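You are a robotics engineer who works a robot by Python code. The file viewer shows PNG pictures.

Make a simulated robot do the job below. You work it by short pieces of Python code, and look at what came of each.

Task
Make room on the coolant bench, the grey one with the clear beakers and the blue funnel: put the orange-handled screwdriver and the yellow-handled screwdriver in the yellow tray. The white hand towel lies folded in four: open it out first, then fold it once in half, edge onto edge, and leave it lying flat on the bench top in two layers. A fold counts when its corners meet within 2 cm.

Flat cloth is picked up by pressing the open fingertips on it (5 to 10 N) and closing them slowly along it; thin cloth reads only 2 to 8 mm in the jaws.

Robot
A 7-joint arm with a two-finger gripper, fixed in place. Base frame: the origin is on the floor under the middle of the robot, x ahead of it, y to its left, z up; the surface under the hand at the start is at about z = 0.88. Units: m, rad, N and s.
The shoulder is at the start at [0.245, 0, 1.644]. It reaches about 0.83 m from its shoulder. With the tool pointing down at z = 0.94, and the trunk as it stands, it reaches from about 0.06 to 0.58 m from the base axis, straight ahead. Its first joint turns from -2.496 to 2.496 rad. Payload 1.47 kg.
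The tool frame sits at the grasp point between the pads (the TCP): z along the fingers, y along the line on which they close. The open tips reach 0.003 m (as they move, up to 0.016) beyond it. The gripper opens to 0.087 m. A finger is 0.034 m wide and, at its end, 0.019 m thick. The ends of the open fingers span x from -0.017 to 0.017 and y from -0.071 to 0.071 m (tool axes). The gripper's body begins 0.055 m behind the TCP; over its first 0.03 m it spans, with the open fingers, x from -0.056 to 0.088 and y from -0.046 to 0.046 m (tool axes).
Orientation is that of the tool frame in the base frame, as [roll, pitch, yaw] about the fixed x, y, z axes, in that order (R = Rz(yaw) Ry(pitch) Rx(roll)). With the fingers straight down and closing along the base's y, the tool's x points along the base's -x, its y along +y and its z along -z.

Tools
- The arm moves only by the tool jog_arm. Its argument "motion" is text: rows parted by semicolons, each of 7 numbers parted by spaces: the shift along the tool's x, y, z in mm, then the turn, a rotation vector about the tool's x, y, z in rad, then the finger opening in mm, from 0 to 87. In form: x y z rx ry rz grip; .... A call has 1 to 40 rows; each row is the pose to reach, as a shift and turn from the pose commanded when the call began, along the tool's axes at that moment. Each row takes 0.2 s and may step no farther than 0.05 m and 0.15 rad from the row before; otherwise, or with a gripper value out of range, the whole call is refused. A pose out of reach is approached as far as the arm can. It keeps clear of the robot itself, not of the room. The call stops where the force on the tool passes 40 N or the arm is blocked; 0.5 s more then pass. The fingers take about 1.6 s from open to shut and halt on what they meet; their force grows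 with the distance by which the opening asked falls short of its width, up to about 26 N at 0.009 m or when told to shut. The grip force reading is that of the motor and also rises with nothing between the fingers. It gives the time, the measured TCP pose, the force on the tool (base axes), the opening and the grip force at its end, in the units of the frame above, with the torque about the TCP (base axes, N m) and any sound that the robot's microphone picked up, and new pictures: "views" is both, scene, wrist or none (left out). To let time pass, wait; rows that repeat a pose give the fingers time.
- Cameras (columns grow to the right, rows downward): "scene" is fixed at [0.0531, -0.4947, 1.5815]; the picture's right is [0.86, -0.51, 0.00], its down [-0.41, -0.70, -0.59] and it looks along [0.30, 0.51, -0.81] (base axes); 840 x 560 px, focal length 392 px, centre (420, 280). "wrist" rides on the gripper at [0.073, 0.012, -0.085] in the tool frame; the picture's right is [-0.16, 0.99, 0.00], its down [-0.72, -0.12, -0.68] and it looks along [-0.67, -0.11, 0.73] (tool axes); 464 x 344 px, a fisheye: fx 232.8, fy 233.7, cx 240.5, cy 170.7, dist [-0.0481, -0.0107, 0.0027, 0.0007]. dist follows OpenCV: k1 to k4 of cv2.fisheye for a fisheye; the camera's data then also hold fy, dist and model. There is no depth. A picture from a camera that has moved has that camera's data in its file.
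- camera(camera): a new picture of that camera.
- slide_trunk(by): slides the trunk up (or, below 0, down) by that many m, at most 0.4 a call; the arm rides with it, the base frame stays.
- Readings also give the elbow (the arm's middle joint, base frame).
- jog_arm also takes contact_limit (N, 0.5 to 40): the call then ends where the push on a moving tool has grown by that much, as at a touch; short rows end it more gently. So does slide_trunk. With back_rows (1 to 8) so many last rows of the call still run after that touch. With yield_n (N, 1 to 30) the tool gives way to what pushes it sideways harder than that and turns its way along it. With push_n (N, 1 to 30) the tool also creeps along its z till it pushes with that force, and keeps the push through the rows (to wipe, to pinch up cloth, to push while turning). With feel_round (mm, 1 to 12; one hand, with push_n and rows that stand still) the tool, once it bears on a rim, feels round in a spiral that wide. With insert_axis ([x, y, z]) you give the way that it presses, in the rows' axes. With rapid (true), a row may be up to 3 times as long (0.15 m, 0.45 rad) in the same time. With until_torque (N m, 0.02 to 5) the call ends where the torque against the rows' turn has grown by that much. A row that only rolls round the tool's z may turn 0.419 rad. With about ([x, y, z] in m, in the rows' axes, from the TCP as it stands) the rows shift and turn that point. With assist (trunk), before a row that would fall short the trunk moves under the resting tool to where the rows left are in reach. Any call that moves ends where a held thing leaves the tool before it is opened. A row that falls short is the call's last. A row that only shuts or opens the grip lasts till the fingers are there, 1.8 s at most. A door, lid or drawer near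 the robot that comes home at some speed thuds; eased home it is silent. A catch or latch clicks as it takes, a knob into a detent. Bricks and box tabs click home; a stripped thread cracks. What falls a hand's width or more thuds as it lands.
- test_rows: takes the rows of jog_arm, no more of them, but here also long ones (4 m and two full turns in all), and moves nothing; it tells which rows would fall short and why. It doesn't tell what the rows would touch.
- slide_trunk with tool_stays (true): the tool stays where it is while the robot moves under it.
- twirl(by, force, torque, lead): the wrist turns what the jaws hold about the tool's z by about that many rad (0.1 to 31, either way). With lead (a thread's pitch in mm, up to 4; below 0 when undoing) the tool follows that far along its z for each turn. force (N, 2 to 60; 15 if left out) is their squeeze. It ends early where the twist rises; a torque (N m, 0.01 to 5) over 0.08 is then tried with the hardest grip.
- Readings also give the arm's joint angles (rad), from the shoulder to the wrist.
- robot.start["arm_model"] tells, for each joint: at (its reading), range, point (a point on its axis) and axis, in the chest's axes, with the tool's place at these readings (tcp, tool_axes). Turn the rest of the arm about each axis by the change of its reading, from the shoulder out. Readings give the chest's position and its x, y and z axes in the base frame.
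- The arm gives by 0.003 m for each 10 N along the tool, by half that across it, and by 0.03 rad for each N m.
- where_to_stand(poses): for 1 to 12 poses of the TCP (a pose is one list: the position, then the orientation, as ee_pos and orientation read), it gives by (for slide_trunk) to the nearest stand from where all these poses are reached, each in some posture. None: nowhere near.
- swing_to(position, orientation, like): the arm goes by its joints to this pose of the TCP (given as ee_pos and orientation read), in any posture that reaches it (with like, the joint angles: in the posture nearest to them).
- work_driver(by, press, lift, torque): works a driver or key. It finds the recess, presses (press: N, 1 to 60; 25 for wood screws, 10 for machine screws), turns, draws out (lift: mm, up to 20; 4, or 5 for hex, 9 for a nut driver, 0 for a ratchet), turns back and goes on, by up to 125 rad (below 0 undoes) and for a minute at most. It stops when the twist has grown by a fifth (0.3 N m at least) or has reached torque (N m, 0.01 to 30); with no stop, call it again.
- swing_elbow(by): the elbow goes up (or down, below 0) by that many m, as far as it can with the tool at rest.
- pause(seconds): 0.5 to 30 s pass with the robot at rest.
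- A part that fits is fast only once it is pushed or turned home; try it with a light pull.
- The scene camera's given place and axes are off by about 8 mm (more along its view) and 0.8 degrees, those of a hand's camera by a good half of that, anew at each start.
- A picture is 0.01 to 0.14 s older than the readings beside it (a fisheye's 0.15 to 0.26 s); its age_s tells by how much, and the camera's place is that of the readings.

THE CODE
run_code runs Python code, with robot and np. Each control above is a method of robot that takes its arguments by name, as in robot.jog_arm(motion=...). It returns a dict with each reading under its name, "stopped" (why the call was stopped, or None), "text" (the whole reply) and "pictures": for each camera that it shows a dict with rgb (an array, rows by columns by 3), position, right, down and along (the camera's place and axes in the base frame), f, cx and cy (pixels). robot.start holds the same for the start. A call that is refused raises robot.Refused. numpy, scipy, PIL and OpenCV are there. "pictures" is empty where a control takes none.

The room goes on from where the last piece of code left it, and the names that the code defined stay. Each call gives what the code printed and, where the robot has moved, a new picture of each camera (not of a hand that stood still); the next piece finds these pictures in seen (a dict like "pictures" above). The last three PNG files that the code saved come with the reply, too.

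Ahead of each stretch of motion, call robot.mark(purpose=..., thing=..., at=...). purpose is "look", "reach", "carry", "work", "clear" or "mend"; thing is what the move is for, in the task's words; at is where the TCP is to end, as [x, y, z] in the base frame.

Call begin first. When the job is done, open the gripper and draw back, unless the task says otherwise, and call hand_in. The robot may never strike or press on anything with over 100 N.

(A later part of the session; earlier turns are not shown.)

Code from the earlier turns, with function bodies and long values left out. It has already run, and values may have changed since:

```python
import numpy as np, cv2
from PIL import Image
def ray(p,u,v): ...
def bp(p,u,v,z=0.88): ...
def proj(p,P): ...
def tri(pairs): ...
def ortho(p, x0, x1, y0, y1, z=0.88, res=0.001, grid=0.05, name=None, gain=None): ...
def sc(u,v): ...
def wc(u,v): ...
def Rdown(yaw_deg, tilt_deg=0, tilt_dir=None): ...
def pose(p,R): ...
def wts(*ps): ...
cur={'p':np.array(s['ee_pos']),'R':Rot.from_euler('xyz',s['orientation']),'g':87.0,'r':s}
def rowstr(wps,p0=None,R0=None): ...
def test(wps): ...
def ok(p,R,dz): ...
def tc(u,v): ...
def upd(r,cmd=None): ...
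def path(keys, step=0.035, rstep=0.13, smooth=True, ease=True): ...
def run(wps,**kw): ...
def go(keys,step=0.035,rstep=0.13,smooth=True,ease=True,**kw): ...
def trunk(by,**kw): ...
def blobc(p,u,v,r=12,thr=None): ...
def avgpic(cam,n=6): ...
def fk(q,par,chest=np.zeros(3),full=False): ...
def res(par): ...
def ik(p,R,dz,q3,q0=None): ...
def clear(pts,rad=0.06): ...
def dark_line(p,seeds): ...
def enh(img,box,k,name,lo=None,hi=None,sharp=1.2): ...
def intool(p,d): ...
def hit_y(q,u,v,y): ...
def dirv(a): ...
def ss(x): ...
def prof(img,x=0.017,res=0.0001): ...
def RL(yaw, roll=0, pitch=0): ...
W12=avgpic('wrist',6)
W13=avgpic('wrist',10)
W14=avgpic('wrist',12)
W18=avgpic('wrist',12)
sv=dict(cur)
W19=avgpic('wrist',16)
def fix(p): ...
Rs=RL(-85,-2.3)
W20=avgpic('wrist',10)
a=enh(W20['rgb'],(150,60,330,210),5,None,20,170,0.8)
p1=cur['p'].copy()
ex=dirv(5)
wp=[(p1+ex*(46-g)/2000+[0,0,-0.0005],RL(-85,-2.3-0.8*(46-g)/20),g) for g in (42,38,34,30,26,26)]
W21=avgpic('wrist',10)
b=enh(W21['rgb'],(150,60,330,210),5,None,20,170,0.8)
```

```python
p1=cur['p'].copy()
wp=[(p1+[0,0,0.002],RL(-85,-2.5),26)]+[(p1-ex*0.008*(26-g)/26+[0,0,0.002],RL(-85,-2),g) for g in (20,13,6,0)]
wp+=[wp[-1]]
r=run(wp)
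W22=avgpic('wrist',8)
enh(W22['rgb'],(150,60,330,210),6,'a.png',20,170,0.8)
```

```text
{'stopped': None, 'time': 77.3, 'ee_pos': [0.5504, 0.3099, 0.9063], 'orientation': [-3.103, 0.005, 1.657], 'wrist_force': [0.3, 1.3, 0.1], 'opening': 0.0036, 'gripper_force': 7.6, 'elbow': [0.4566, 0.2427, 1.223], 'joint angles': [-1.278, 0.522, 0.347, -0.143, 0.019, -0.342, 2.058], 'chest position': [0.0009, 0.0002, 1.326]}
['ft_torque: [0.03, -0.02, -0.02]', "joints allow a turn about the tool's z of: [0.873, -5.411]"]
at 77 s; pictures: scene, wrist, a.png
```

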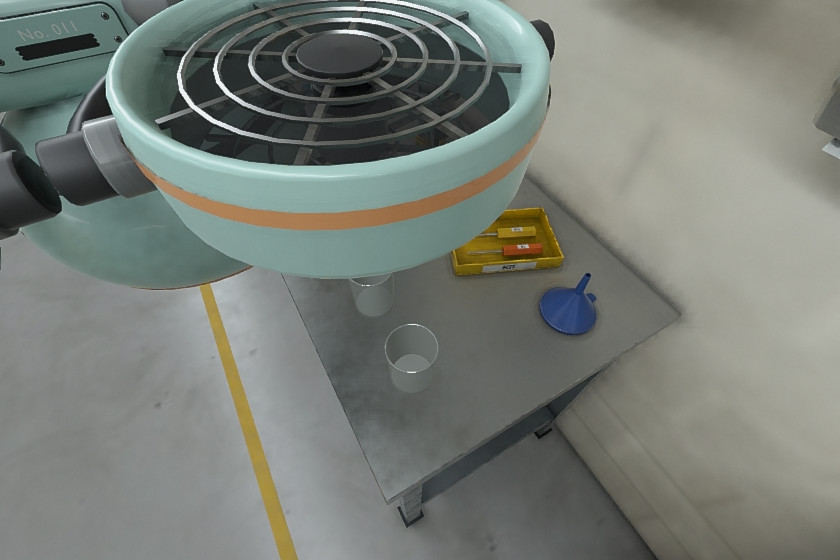

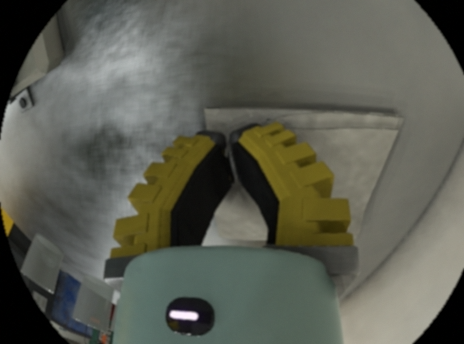

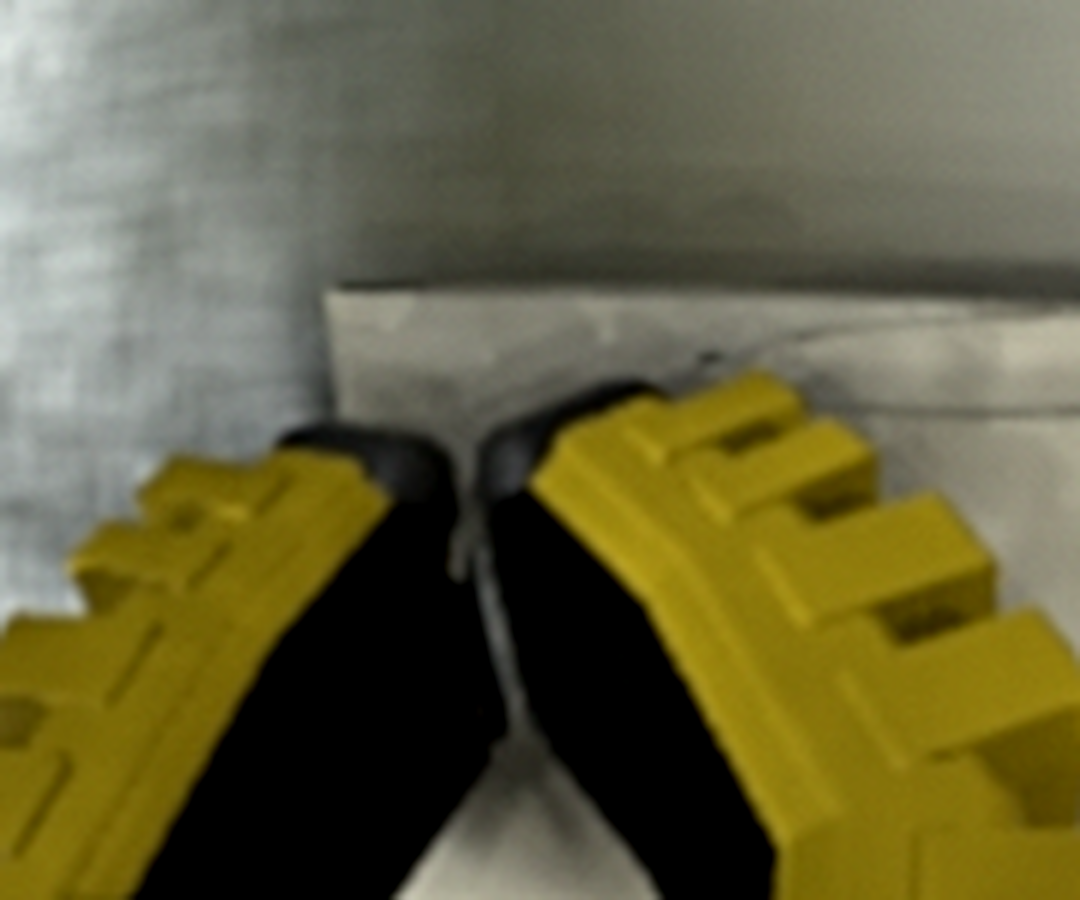

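```python
robot.mark(purpose='work',thing='white hand towel',at=[0.56,0.24,1.0])
keys=[([0.553,0.303,0.94],RL(-85,0,-5),0),([0.556,0.277,0.977],RL(-85,0,-15),0),([0.56,0.24,1.0],RL(-85,0,-28),0)]
wp=path(keys,step=0.015,rstep=0.08); print(len(wp),test(wp))
```

```text
10 every row is in reach
at 77 s; pictures: scene, wrist
```

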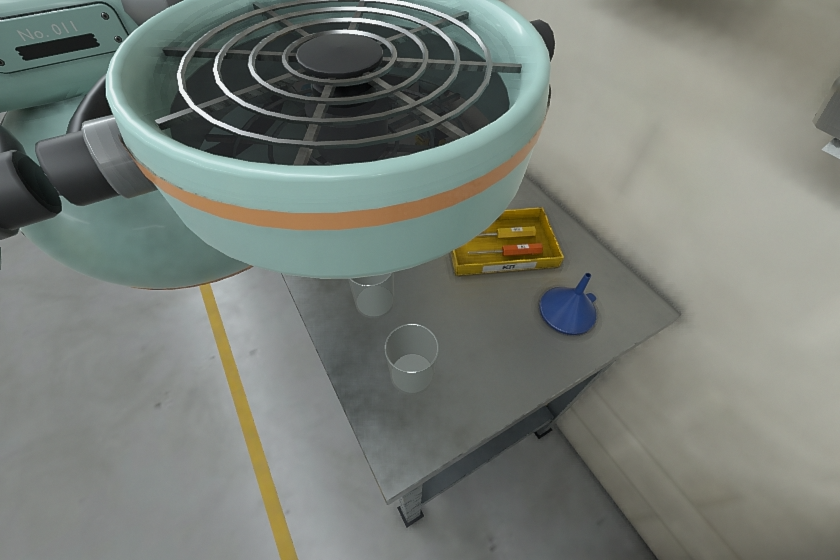

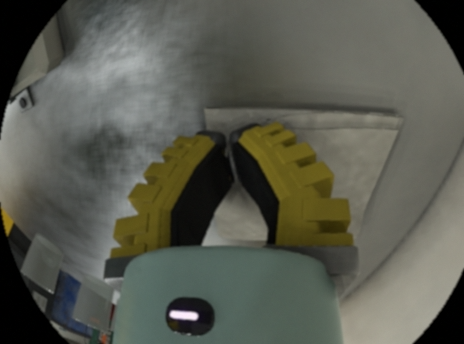

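```python
r=run(wp)
W23=avgpic('wrist',8)
enh(W23['rgb'],(110,0,430,250),5,'a.png',20,190,0.8)
```

```text
{'stopped': None, 'time': 81.4, 'ee_pos': [0.5599, 0.2398, 1.0019], 'orientation': [-3.138, -0.485, 1.655], 'wrist_force': [0.4, 1.1, -0.3], 'opening': 0.0032, 'gripper_force': 6.3, 'elbow': [0.4752, 0.0167, 1.1416], 'joint angles': [-0.744, 0.159, 0.532, 0.417, 1.463, -0.578, 2.447], 'chest position': [0.0009, 0.0002, 1.3258]}
['ft_torque: [-0.01, -0.01, 0.0]', "joints allow a turn about the tool's z of: [0.524, -5.411]"]
at 82 s; pictures: scene, wrist, a.png
```

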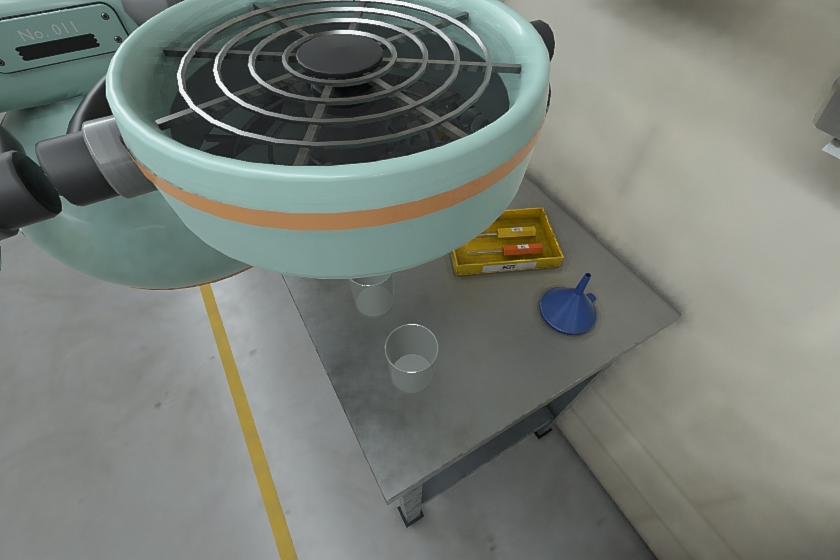

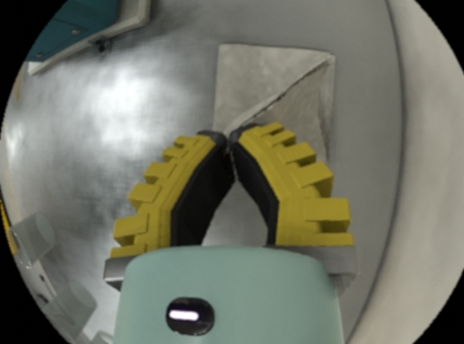

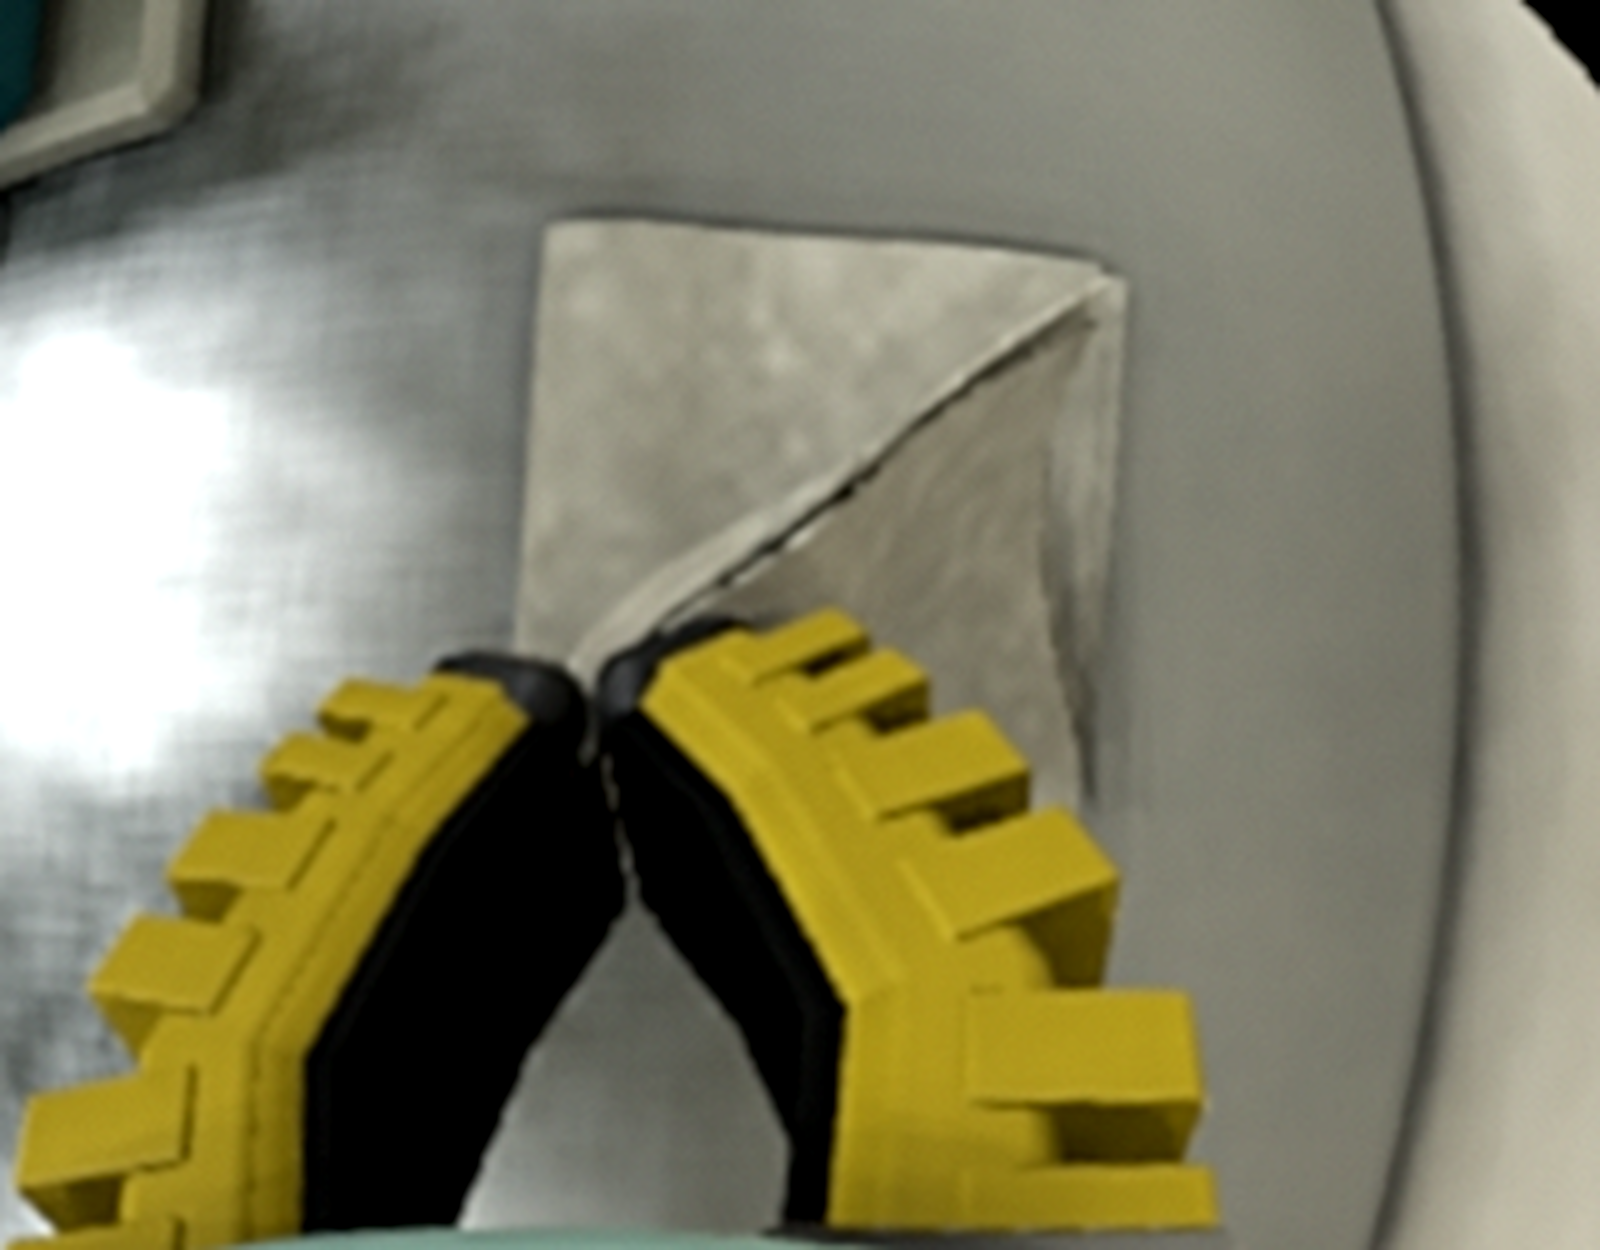

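```python
w=ray(fix(W23),330,58); o=fix(W23)['position']; gp=cur['p']+cur['R'].apply([0.012,0,0.005])
for t in (0.12,0.14,0.16,0.18,0.2,0.22): print((o+t*w).round(3),np.linalg.norm(o+t*w-gp).round(3))
robot.mark(purpose='work',thing='white hand towel',at=[0.56,0.24,1.18])
r=trunk(0.18)
W24=avgpic('wrist',8); S24=avgpic('scene',8)
enh(W24['rgb'],(110,0,430,250),4,'a.png',20,190,0.8)
enh(S24['rgb'],(350,0,530,200),6,'b.png',20,190,0.6)
```

```text
[0.61  0.291 1.   ] 0.063
[0.616 0.295 0.981] 0.074
[0.622 0.299 0.962] 0.087
[0.628 0.304 0.944] 0.103
[0.634 0.308 0.925] 0.12
[0.64  0.312 0.907] 0.138
{'stopped': None, 'time': 84.4, 'ee_pos': [0.559, 0.2389, 1.1823], 'orientation': [-3.138, -0.483, 1.656], 'wrist_force': [-0.5, -0.3, 0.0], 'opening': 0.0032, 'gripper_force': 6.6, 'elbow': [0.4754, 0.0193, 1.3247], 'joint angles': [-0.742, 0.157, 0.527, 0.415, 1.454, -0.578, 2.443], 'chest position': [0.0004, -0.0001, 1.5078]}
['ft_torque: [0.01, 0.01, 0.0]']
at 87 s; pictures: scene, wrist, a.png, b.png
```

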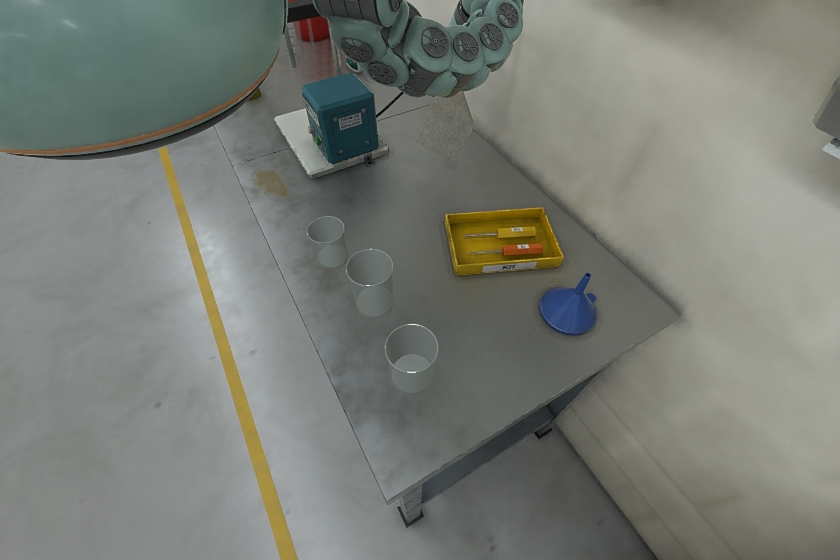

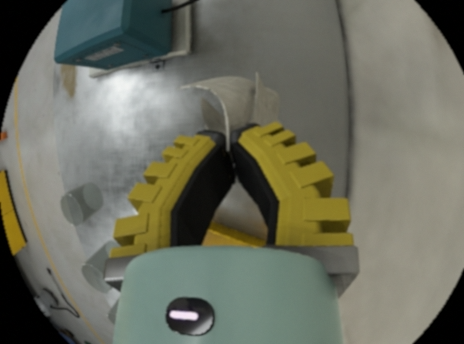

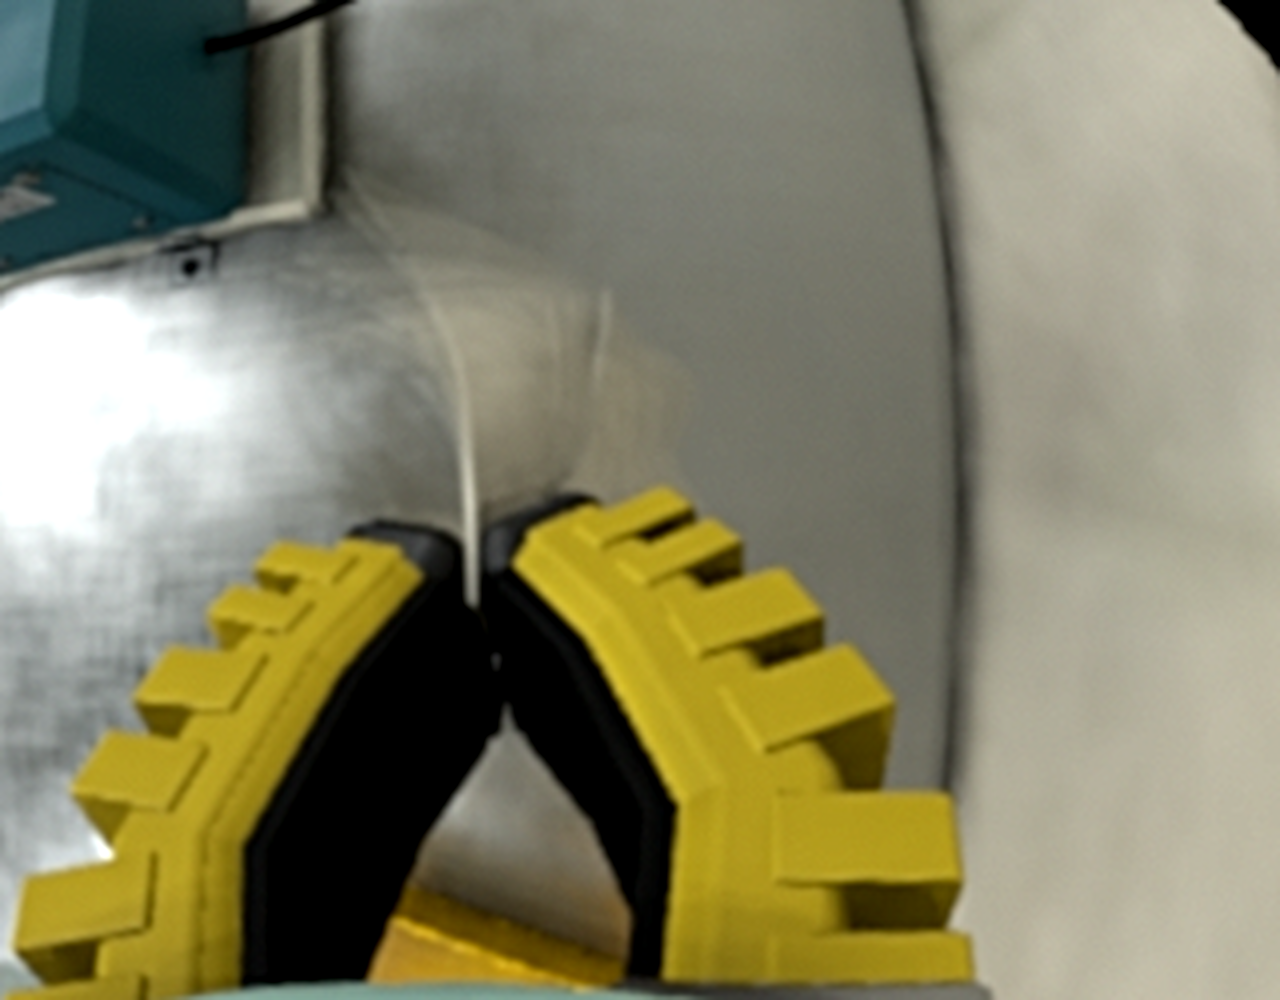

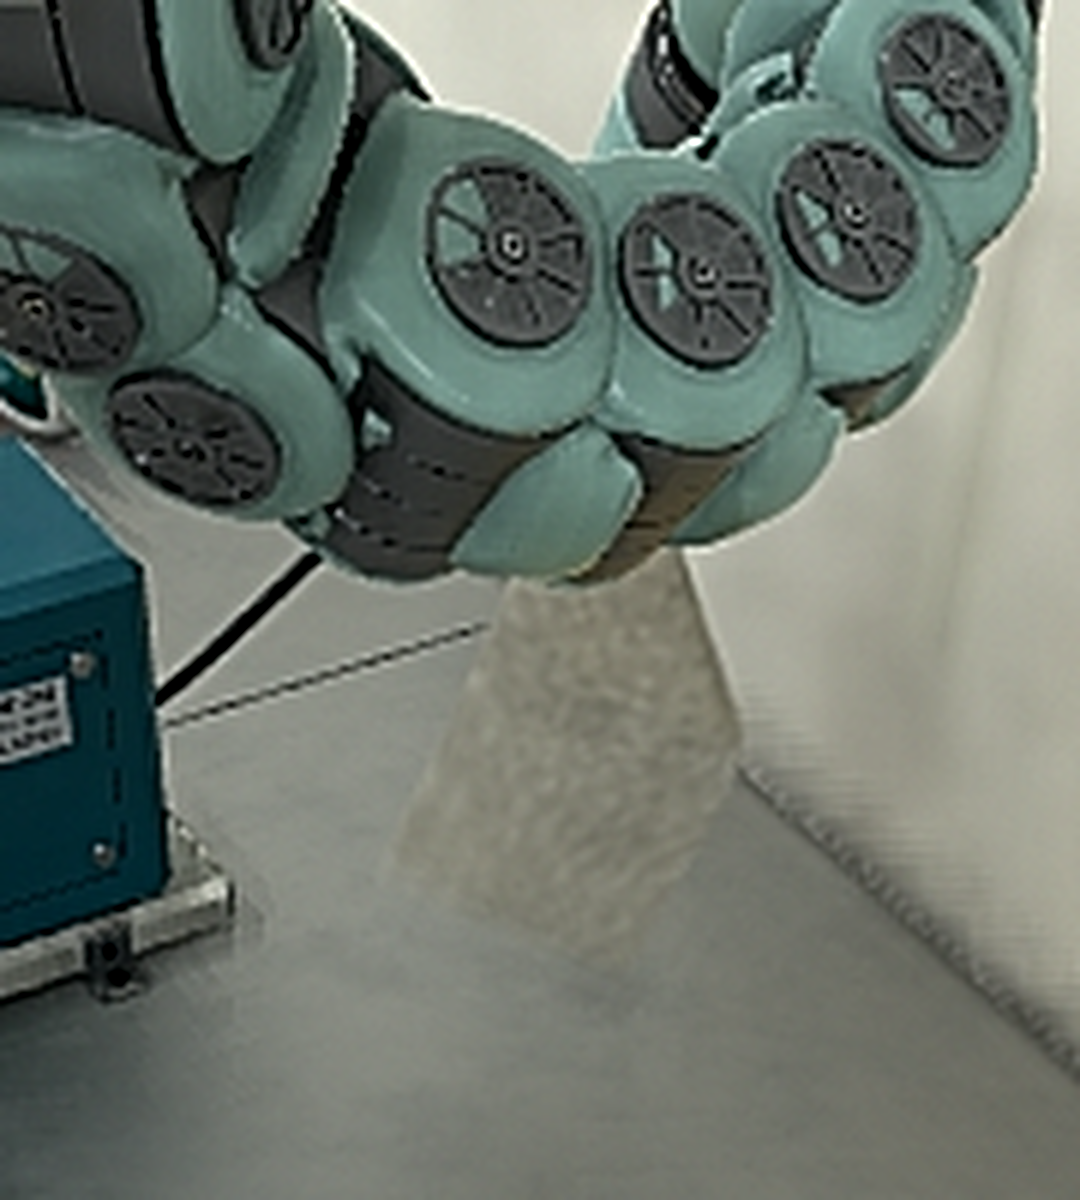

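```python
Wa=robot.camera(camera='wrist'); Sa=robot.camera(camera='scene'); print(Wa.get('time'),Sa.get('time'))
W24=avgpic('wrist',4); S24=avgpic('scene',4)
a=enh(Wa['pictures']['wrist']['rgb'],(150,30,330,170),5,None,40,190,0.6); b=enh(W24['rgb'],(150,30,330,170),5,None,40,190,0.8)
Image.fromarray(np.hstack([a,b])).save('a.png')
a=enh(Sa['pictures']['scene']['rgb'],(400,70,500,190),8,None,50,170,0.4); b=enh(S24['rgb'],(400,70,500,190),8,None,50,170,0.4)
Image.fromarray(np.hstack([a,b])).save('b.png')
```

```text
None None
at 89 s; pictures: a.png, b.png
```

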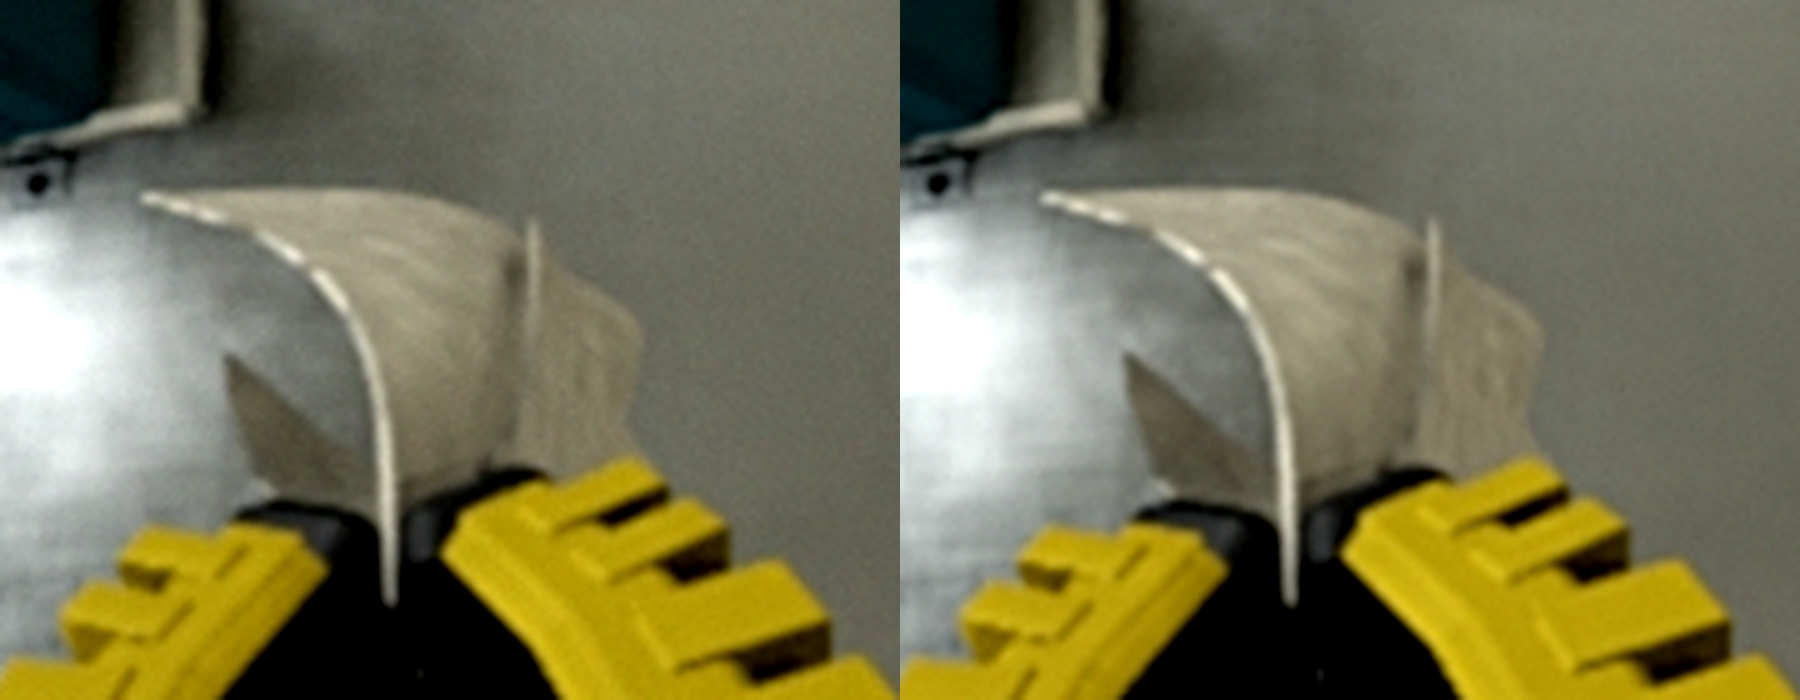

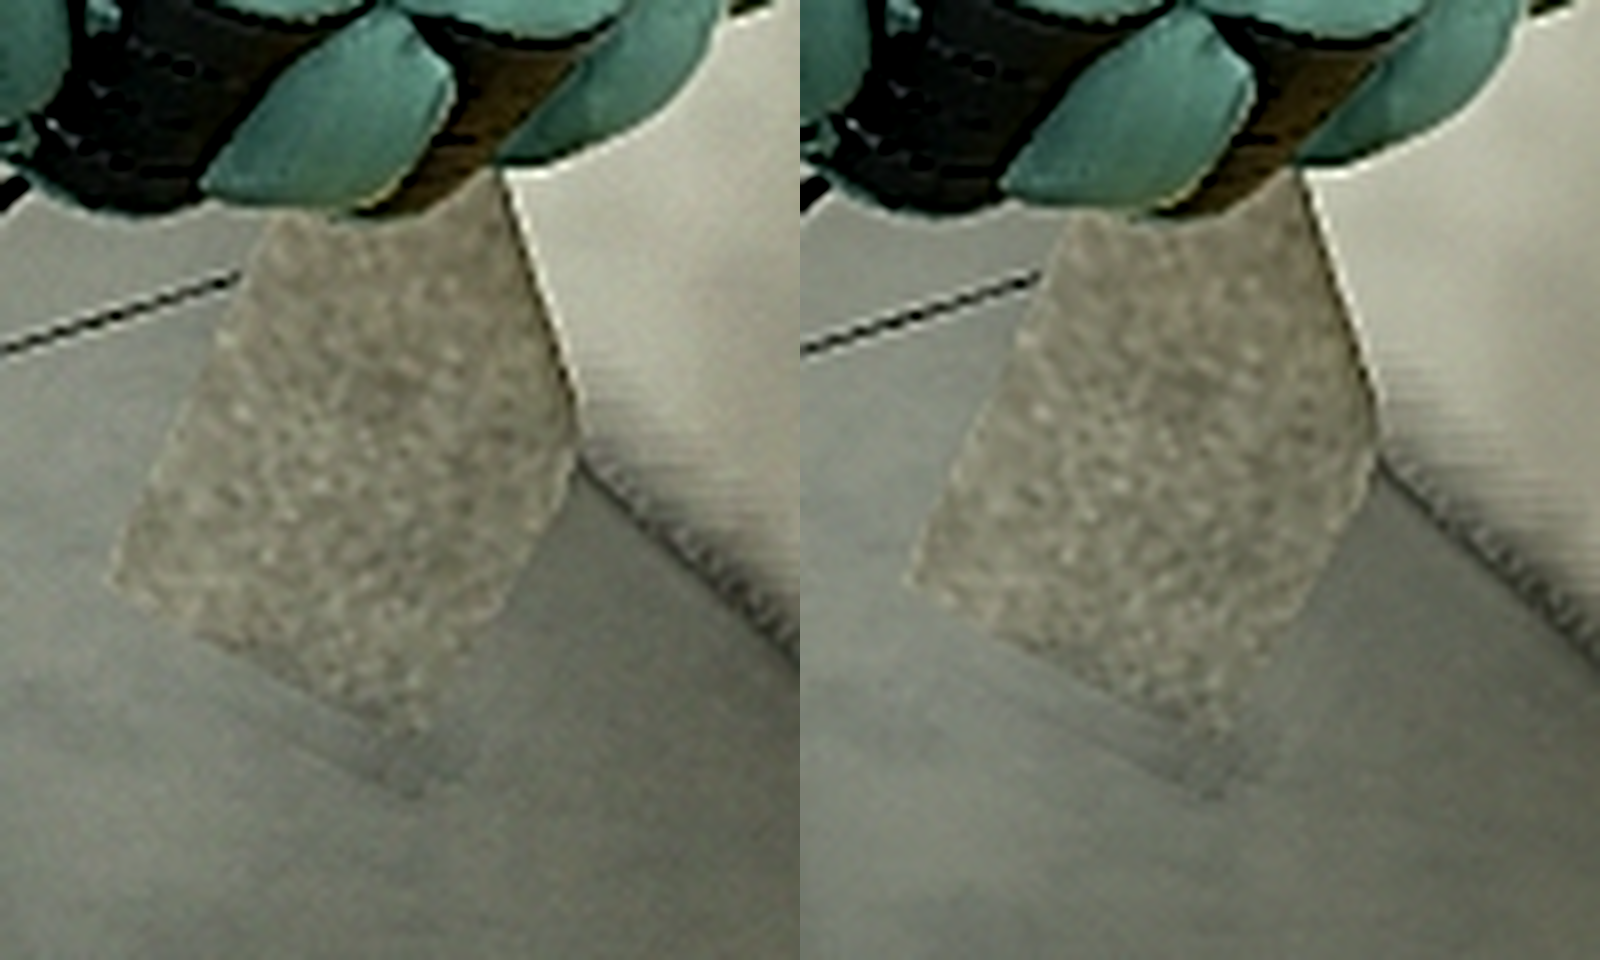

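```python
Wf=fix(W24)
wpts={'P1':(178.1,68.9),'P2':(256.5,73.5),'P3':(194.5,100.5),'P4':(277.5,95.5),'P5':(201,126),'P6':(279,121)}
spts={'BL':(413.3,142.3),'BT':(452.6,162),'R':(472,125.8)}
gp=cur['p']+cur['R'].apply([0.017,0,0.0]); print('grip',gp,proj(S24,gp))
for a in wpts:
    for b in spts:
        X,e=tri([(Wf,*wpts[a]),(S24,*spts[b])])
        if np.abs(e).max()<9: print(a,b,X.round(3),e,np.linalg.norm(X-gp).round(3))
im=cv2.resize(S24['rgb'][0:200,360:540],None,fx=5,fy=5,interpolation=cv2.INTER_CUBIC)
cols=[(255,0,0),(0,255,0),(0,0,255),(255,255,0),(255,0,255),(0,255,255)]
for (a,uv),c in zip(wpts.items(),cols):
    w=ray(Wf,*uv)
    for z in np.arange(1.15,0.87,-0.025):
        P=bp(Wf,*uv,z); q=(proj(S24,P)-[360,0]+0.5)*5
        cv2.circle(im,(int(q[0]),int(q[1])),3,c,-1); cv2.putText(im,'%.3f'%z,(int(q[0])+4,int(q[1])),0,0.35,c,1)
    print(a,[(bp(Wf,*uv,z).round(3).tolist(),np.linalg.norm(bp(Wf,*uv,z)-gp).round(3)) for z in (1.1,1.05,1.0,0.95,0.9)])
Image.fromarray(im).save('a.png')
enh(W24['rgb'],(190,110,290,260),8,'b.png',0,150,0.8)
```

```text
grip [0.55771879 0.25390068 1.19019545] [445.74855654  48.55607548]
P3 BL [0.486 0.281 0.968] [array([2. , 1.3]), array([-1.3, -0.4])] 0.235
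P4 BT [0.615 0.285 0.853] [array([3.1, 2. ]), array([-2.3, -0. ])] 0.343
P5 BL [0.485 0.253 0.982] [array([-6.3, -3.7]), array([4. , 0.8])] 0.22
P6 BT [0.602 0.246 0.885] [array([-3. , -1.7]), array([ 2.2, -0.2])] 0.309
P1 [([0.506, 0.307, 1.1], np.float64(0.117)), ([0.489, 0.317, 1.05], np.float64(0.169)), ([0.471, 0.327, 1.0], np.float64(0.222)), ([0.454, 0.338, 0.95], np.float64(0.275)), ([0.437, 0.348, 0.9], np.float64(0.328))]
P2 [([0.572, 0.295, 1.1], np.float64(0.1)), ([0.572, 0.303, 1.05], np.float64(0.149)), ([0.572, 0.311, 1.0], np.float64(0.199)), ([0.572, 0.318, 0.95], np.float64(0.249)), ([0.572, 0.326, 0.9], np.float64(0.299))]
P3 [([0.519, 0.277, 1.1], np.float64(0.101)), ([0.505, 0.279, 1.05], np.float64(0.152)), ([0.491, 0.282, 1.0], np.float64(0.203)), ([0.478, 0.285, 0.95], np.float64(0.255)), ([0.464, 0.287, 0.9], np.float64(0.307))]
P4 [([0.588, 0.276, 1.1], np.float64(0.098)), ([0.593, 0.279, 1.05], np.float64(0.147)), ([0.597, 0.282, 1.0], np.float64(0.196)), ([0.601, 0.284, 0.95], np.float64(0.246)), ([0.605, 0.287, 0.9], np.float64(0.296))]
P5 [([0.523, 0.254, 1.1], np.float64(0.097)), ([0.511, 0.251, 1.05], np.float64(0.148)), ([0.498, 0.248, 1.0], np.float64(0.199)), ([0.485, 0.245, 0.95], np.float64(0.251)), ([0.472, 0.242, 0.9], np.float64(0.303))]
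P6 [([0.589, 0.255, 1.1], np.float64(0.095)), ([0.593, 0.252, 1.05], np.float64(0.145)), ([0.597, 0.249, 1.0], np.float64(0.194)), ([0.601, 0.246, 0.95], np.float64(0.244)), ([0.606, 0.243, 0.9], np.float64(0.294))]
at 89 s; pictures: a.png, b.png
```

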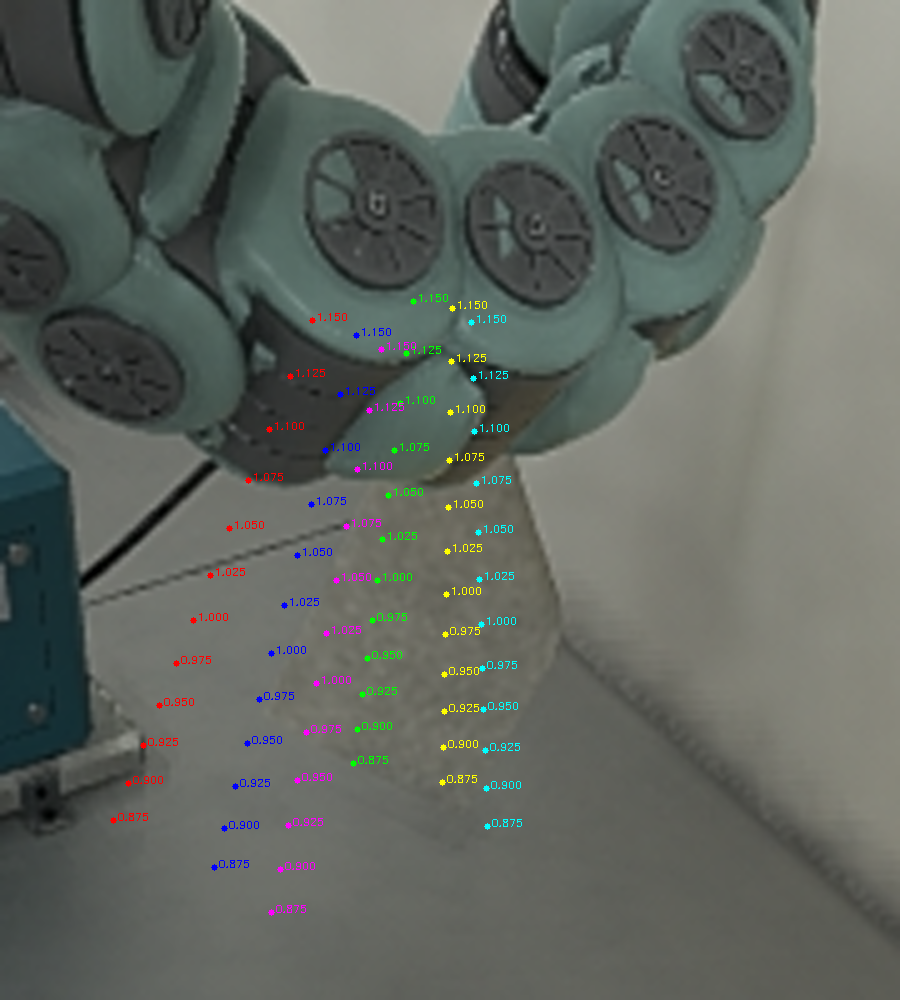

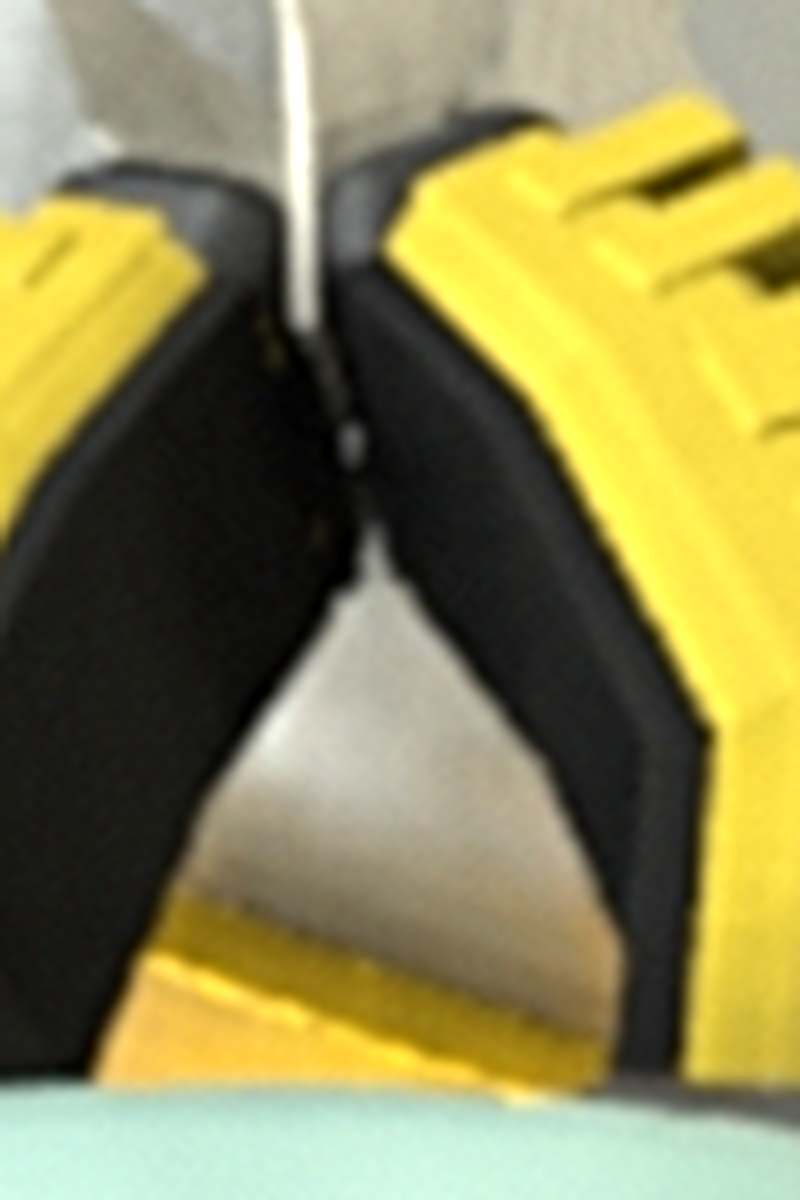

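```python
robot.mark(purpose='work',thing='white hand towel',at=[0.44,0.17,0.915])
Rp=RL(-85,0,-28)
keys=[([0.585,0.295,1.175],Rp,0),([0.575,0.285,1.14],Rp,0),([0.54,0.255,1.085],Rp,0),([0.495,0.215,1.02],Rp,0)]
wp=path(keys,step=0.016); print(len(wp),test(wp+[([0.44,0.17,0.915],Rp,0)]))
r=run(wp,views='both')
W25=avgpic('wrist',3)
enh(W25['rgb'],(110,0,430,250),4,'a.png',20,190,0.8)
```

```text
18 every row is in reach
{'stopped': None, 'time': 93.4, 'ee_pos': [0.4951, 0.2175, 1.0194], 'orientation': [-3.139, -0.494, 1.657], 'wrist_force': [0.0, 0.0, 0.3], 'opening': 0.0032, 'gripper_force': 6.0, 'elbow': [0.4092, -0.0119, 1.2316], 'joint angles': [-0.904, -0.002, 0.452, 0.38, 1.276, -0.401, 2.278], 'chest position': [0.0017, 0.0003, 1.5063]}
['ft_torque: [0.01, 0.01, 0.01]', "joints allow a turn about the tool's z of: [0.698, -5.236]"]
at 94 s; pictures: scene, wrist, a.png
```

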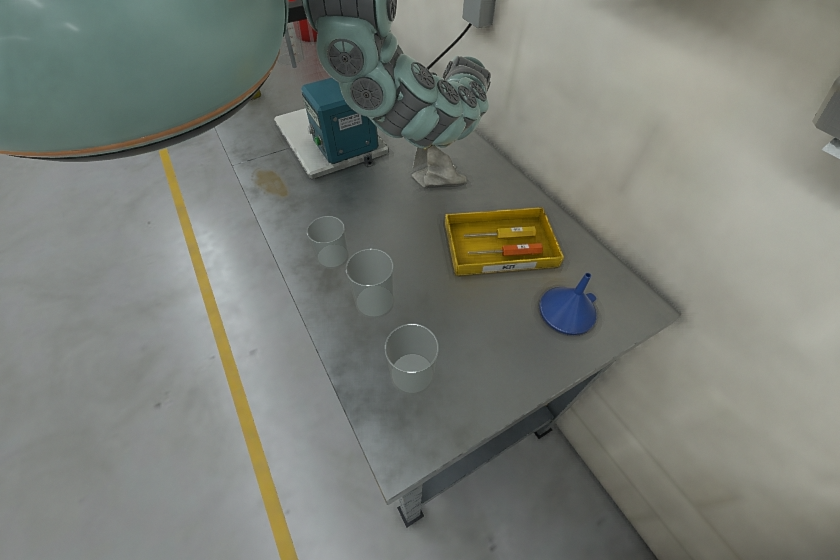

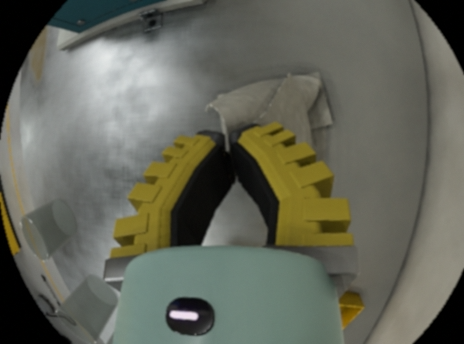

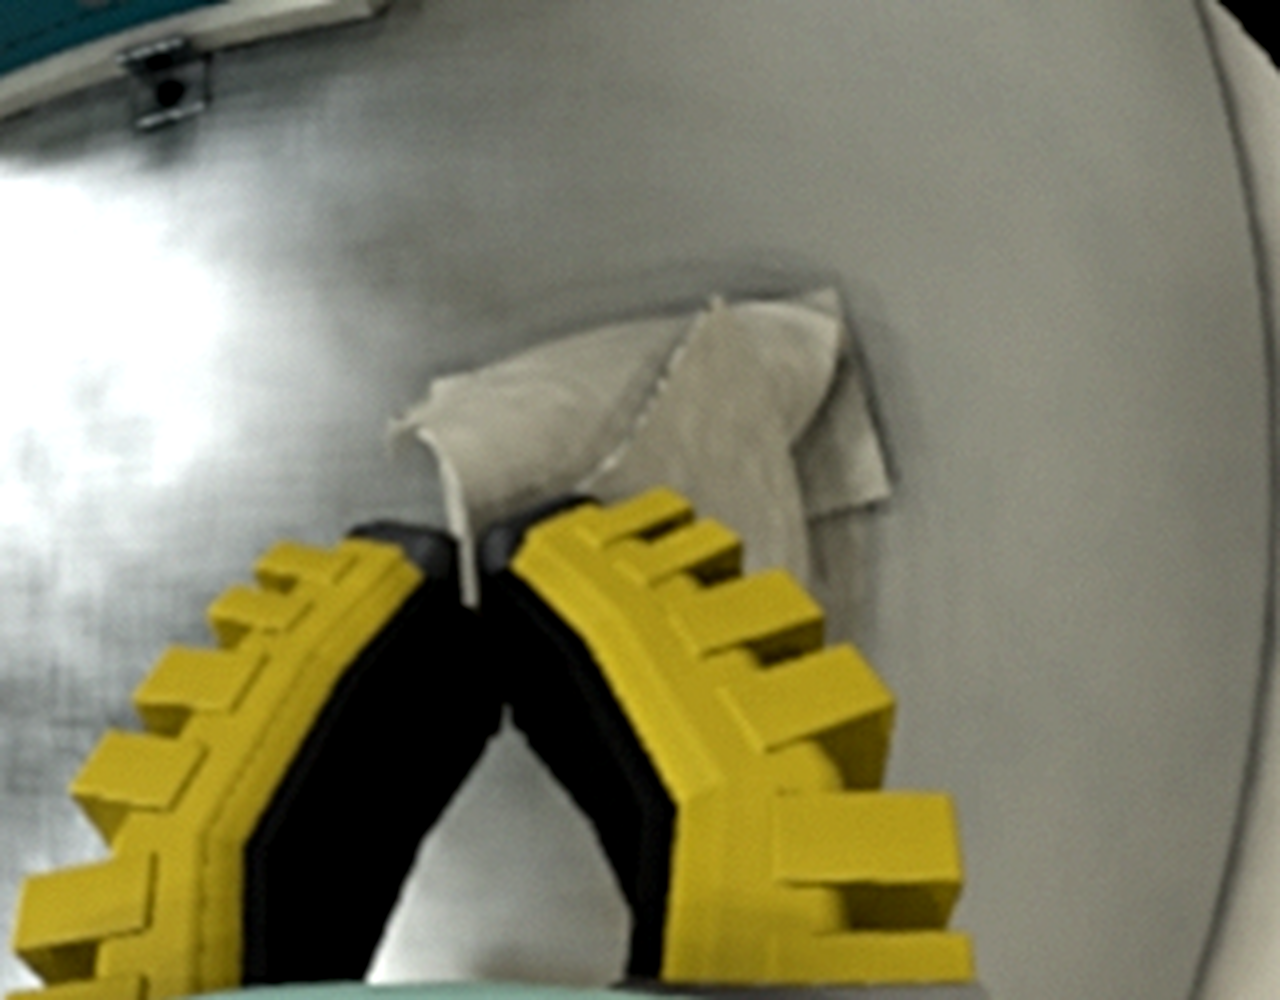

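```python
W25=avgpic('wrist',12); S25=avgpic('scene',12)
enh(W25['rgb'],(190,55,350,175),9,'a.png',50,190,1.0)
enh(S25['rgb'],(395,130,485,200),14,'b.png',30,190,0.6)
ortho(fix(W25),0.40,0.72,0.10,0.40,z=0.885,res=0.0003,name='c.png')
```

```text
at 94 s; pictures: a.png, b.png, c.png
```

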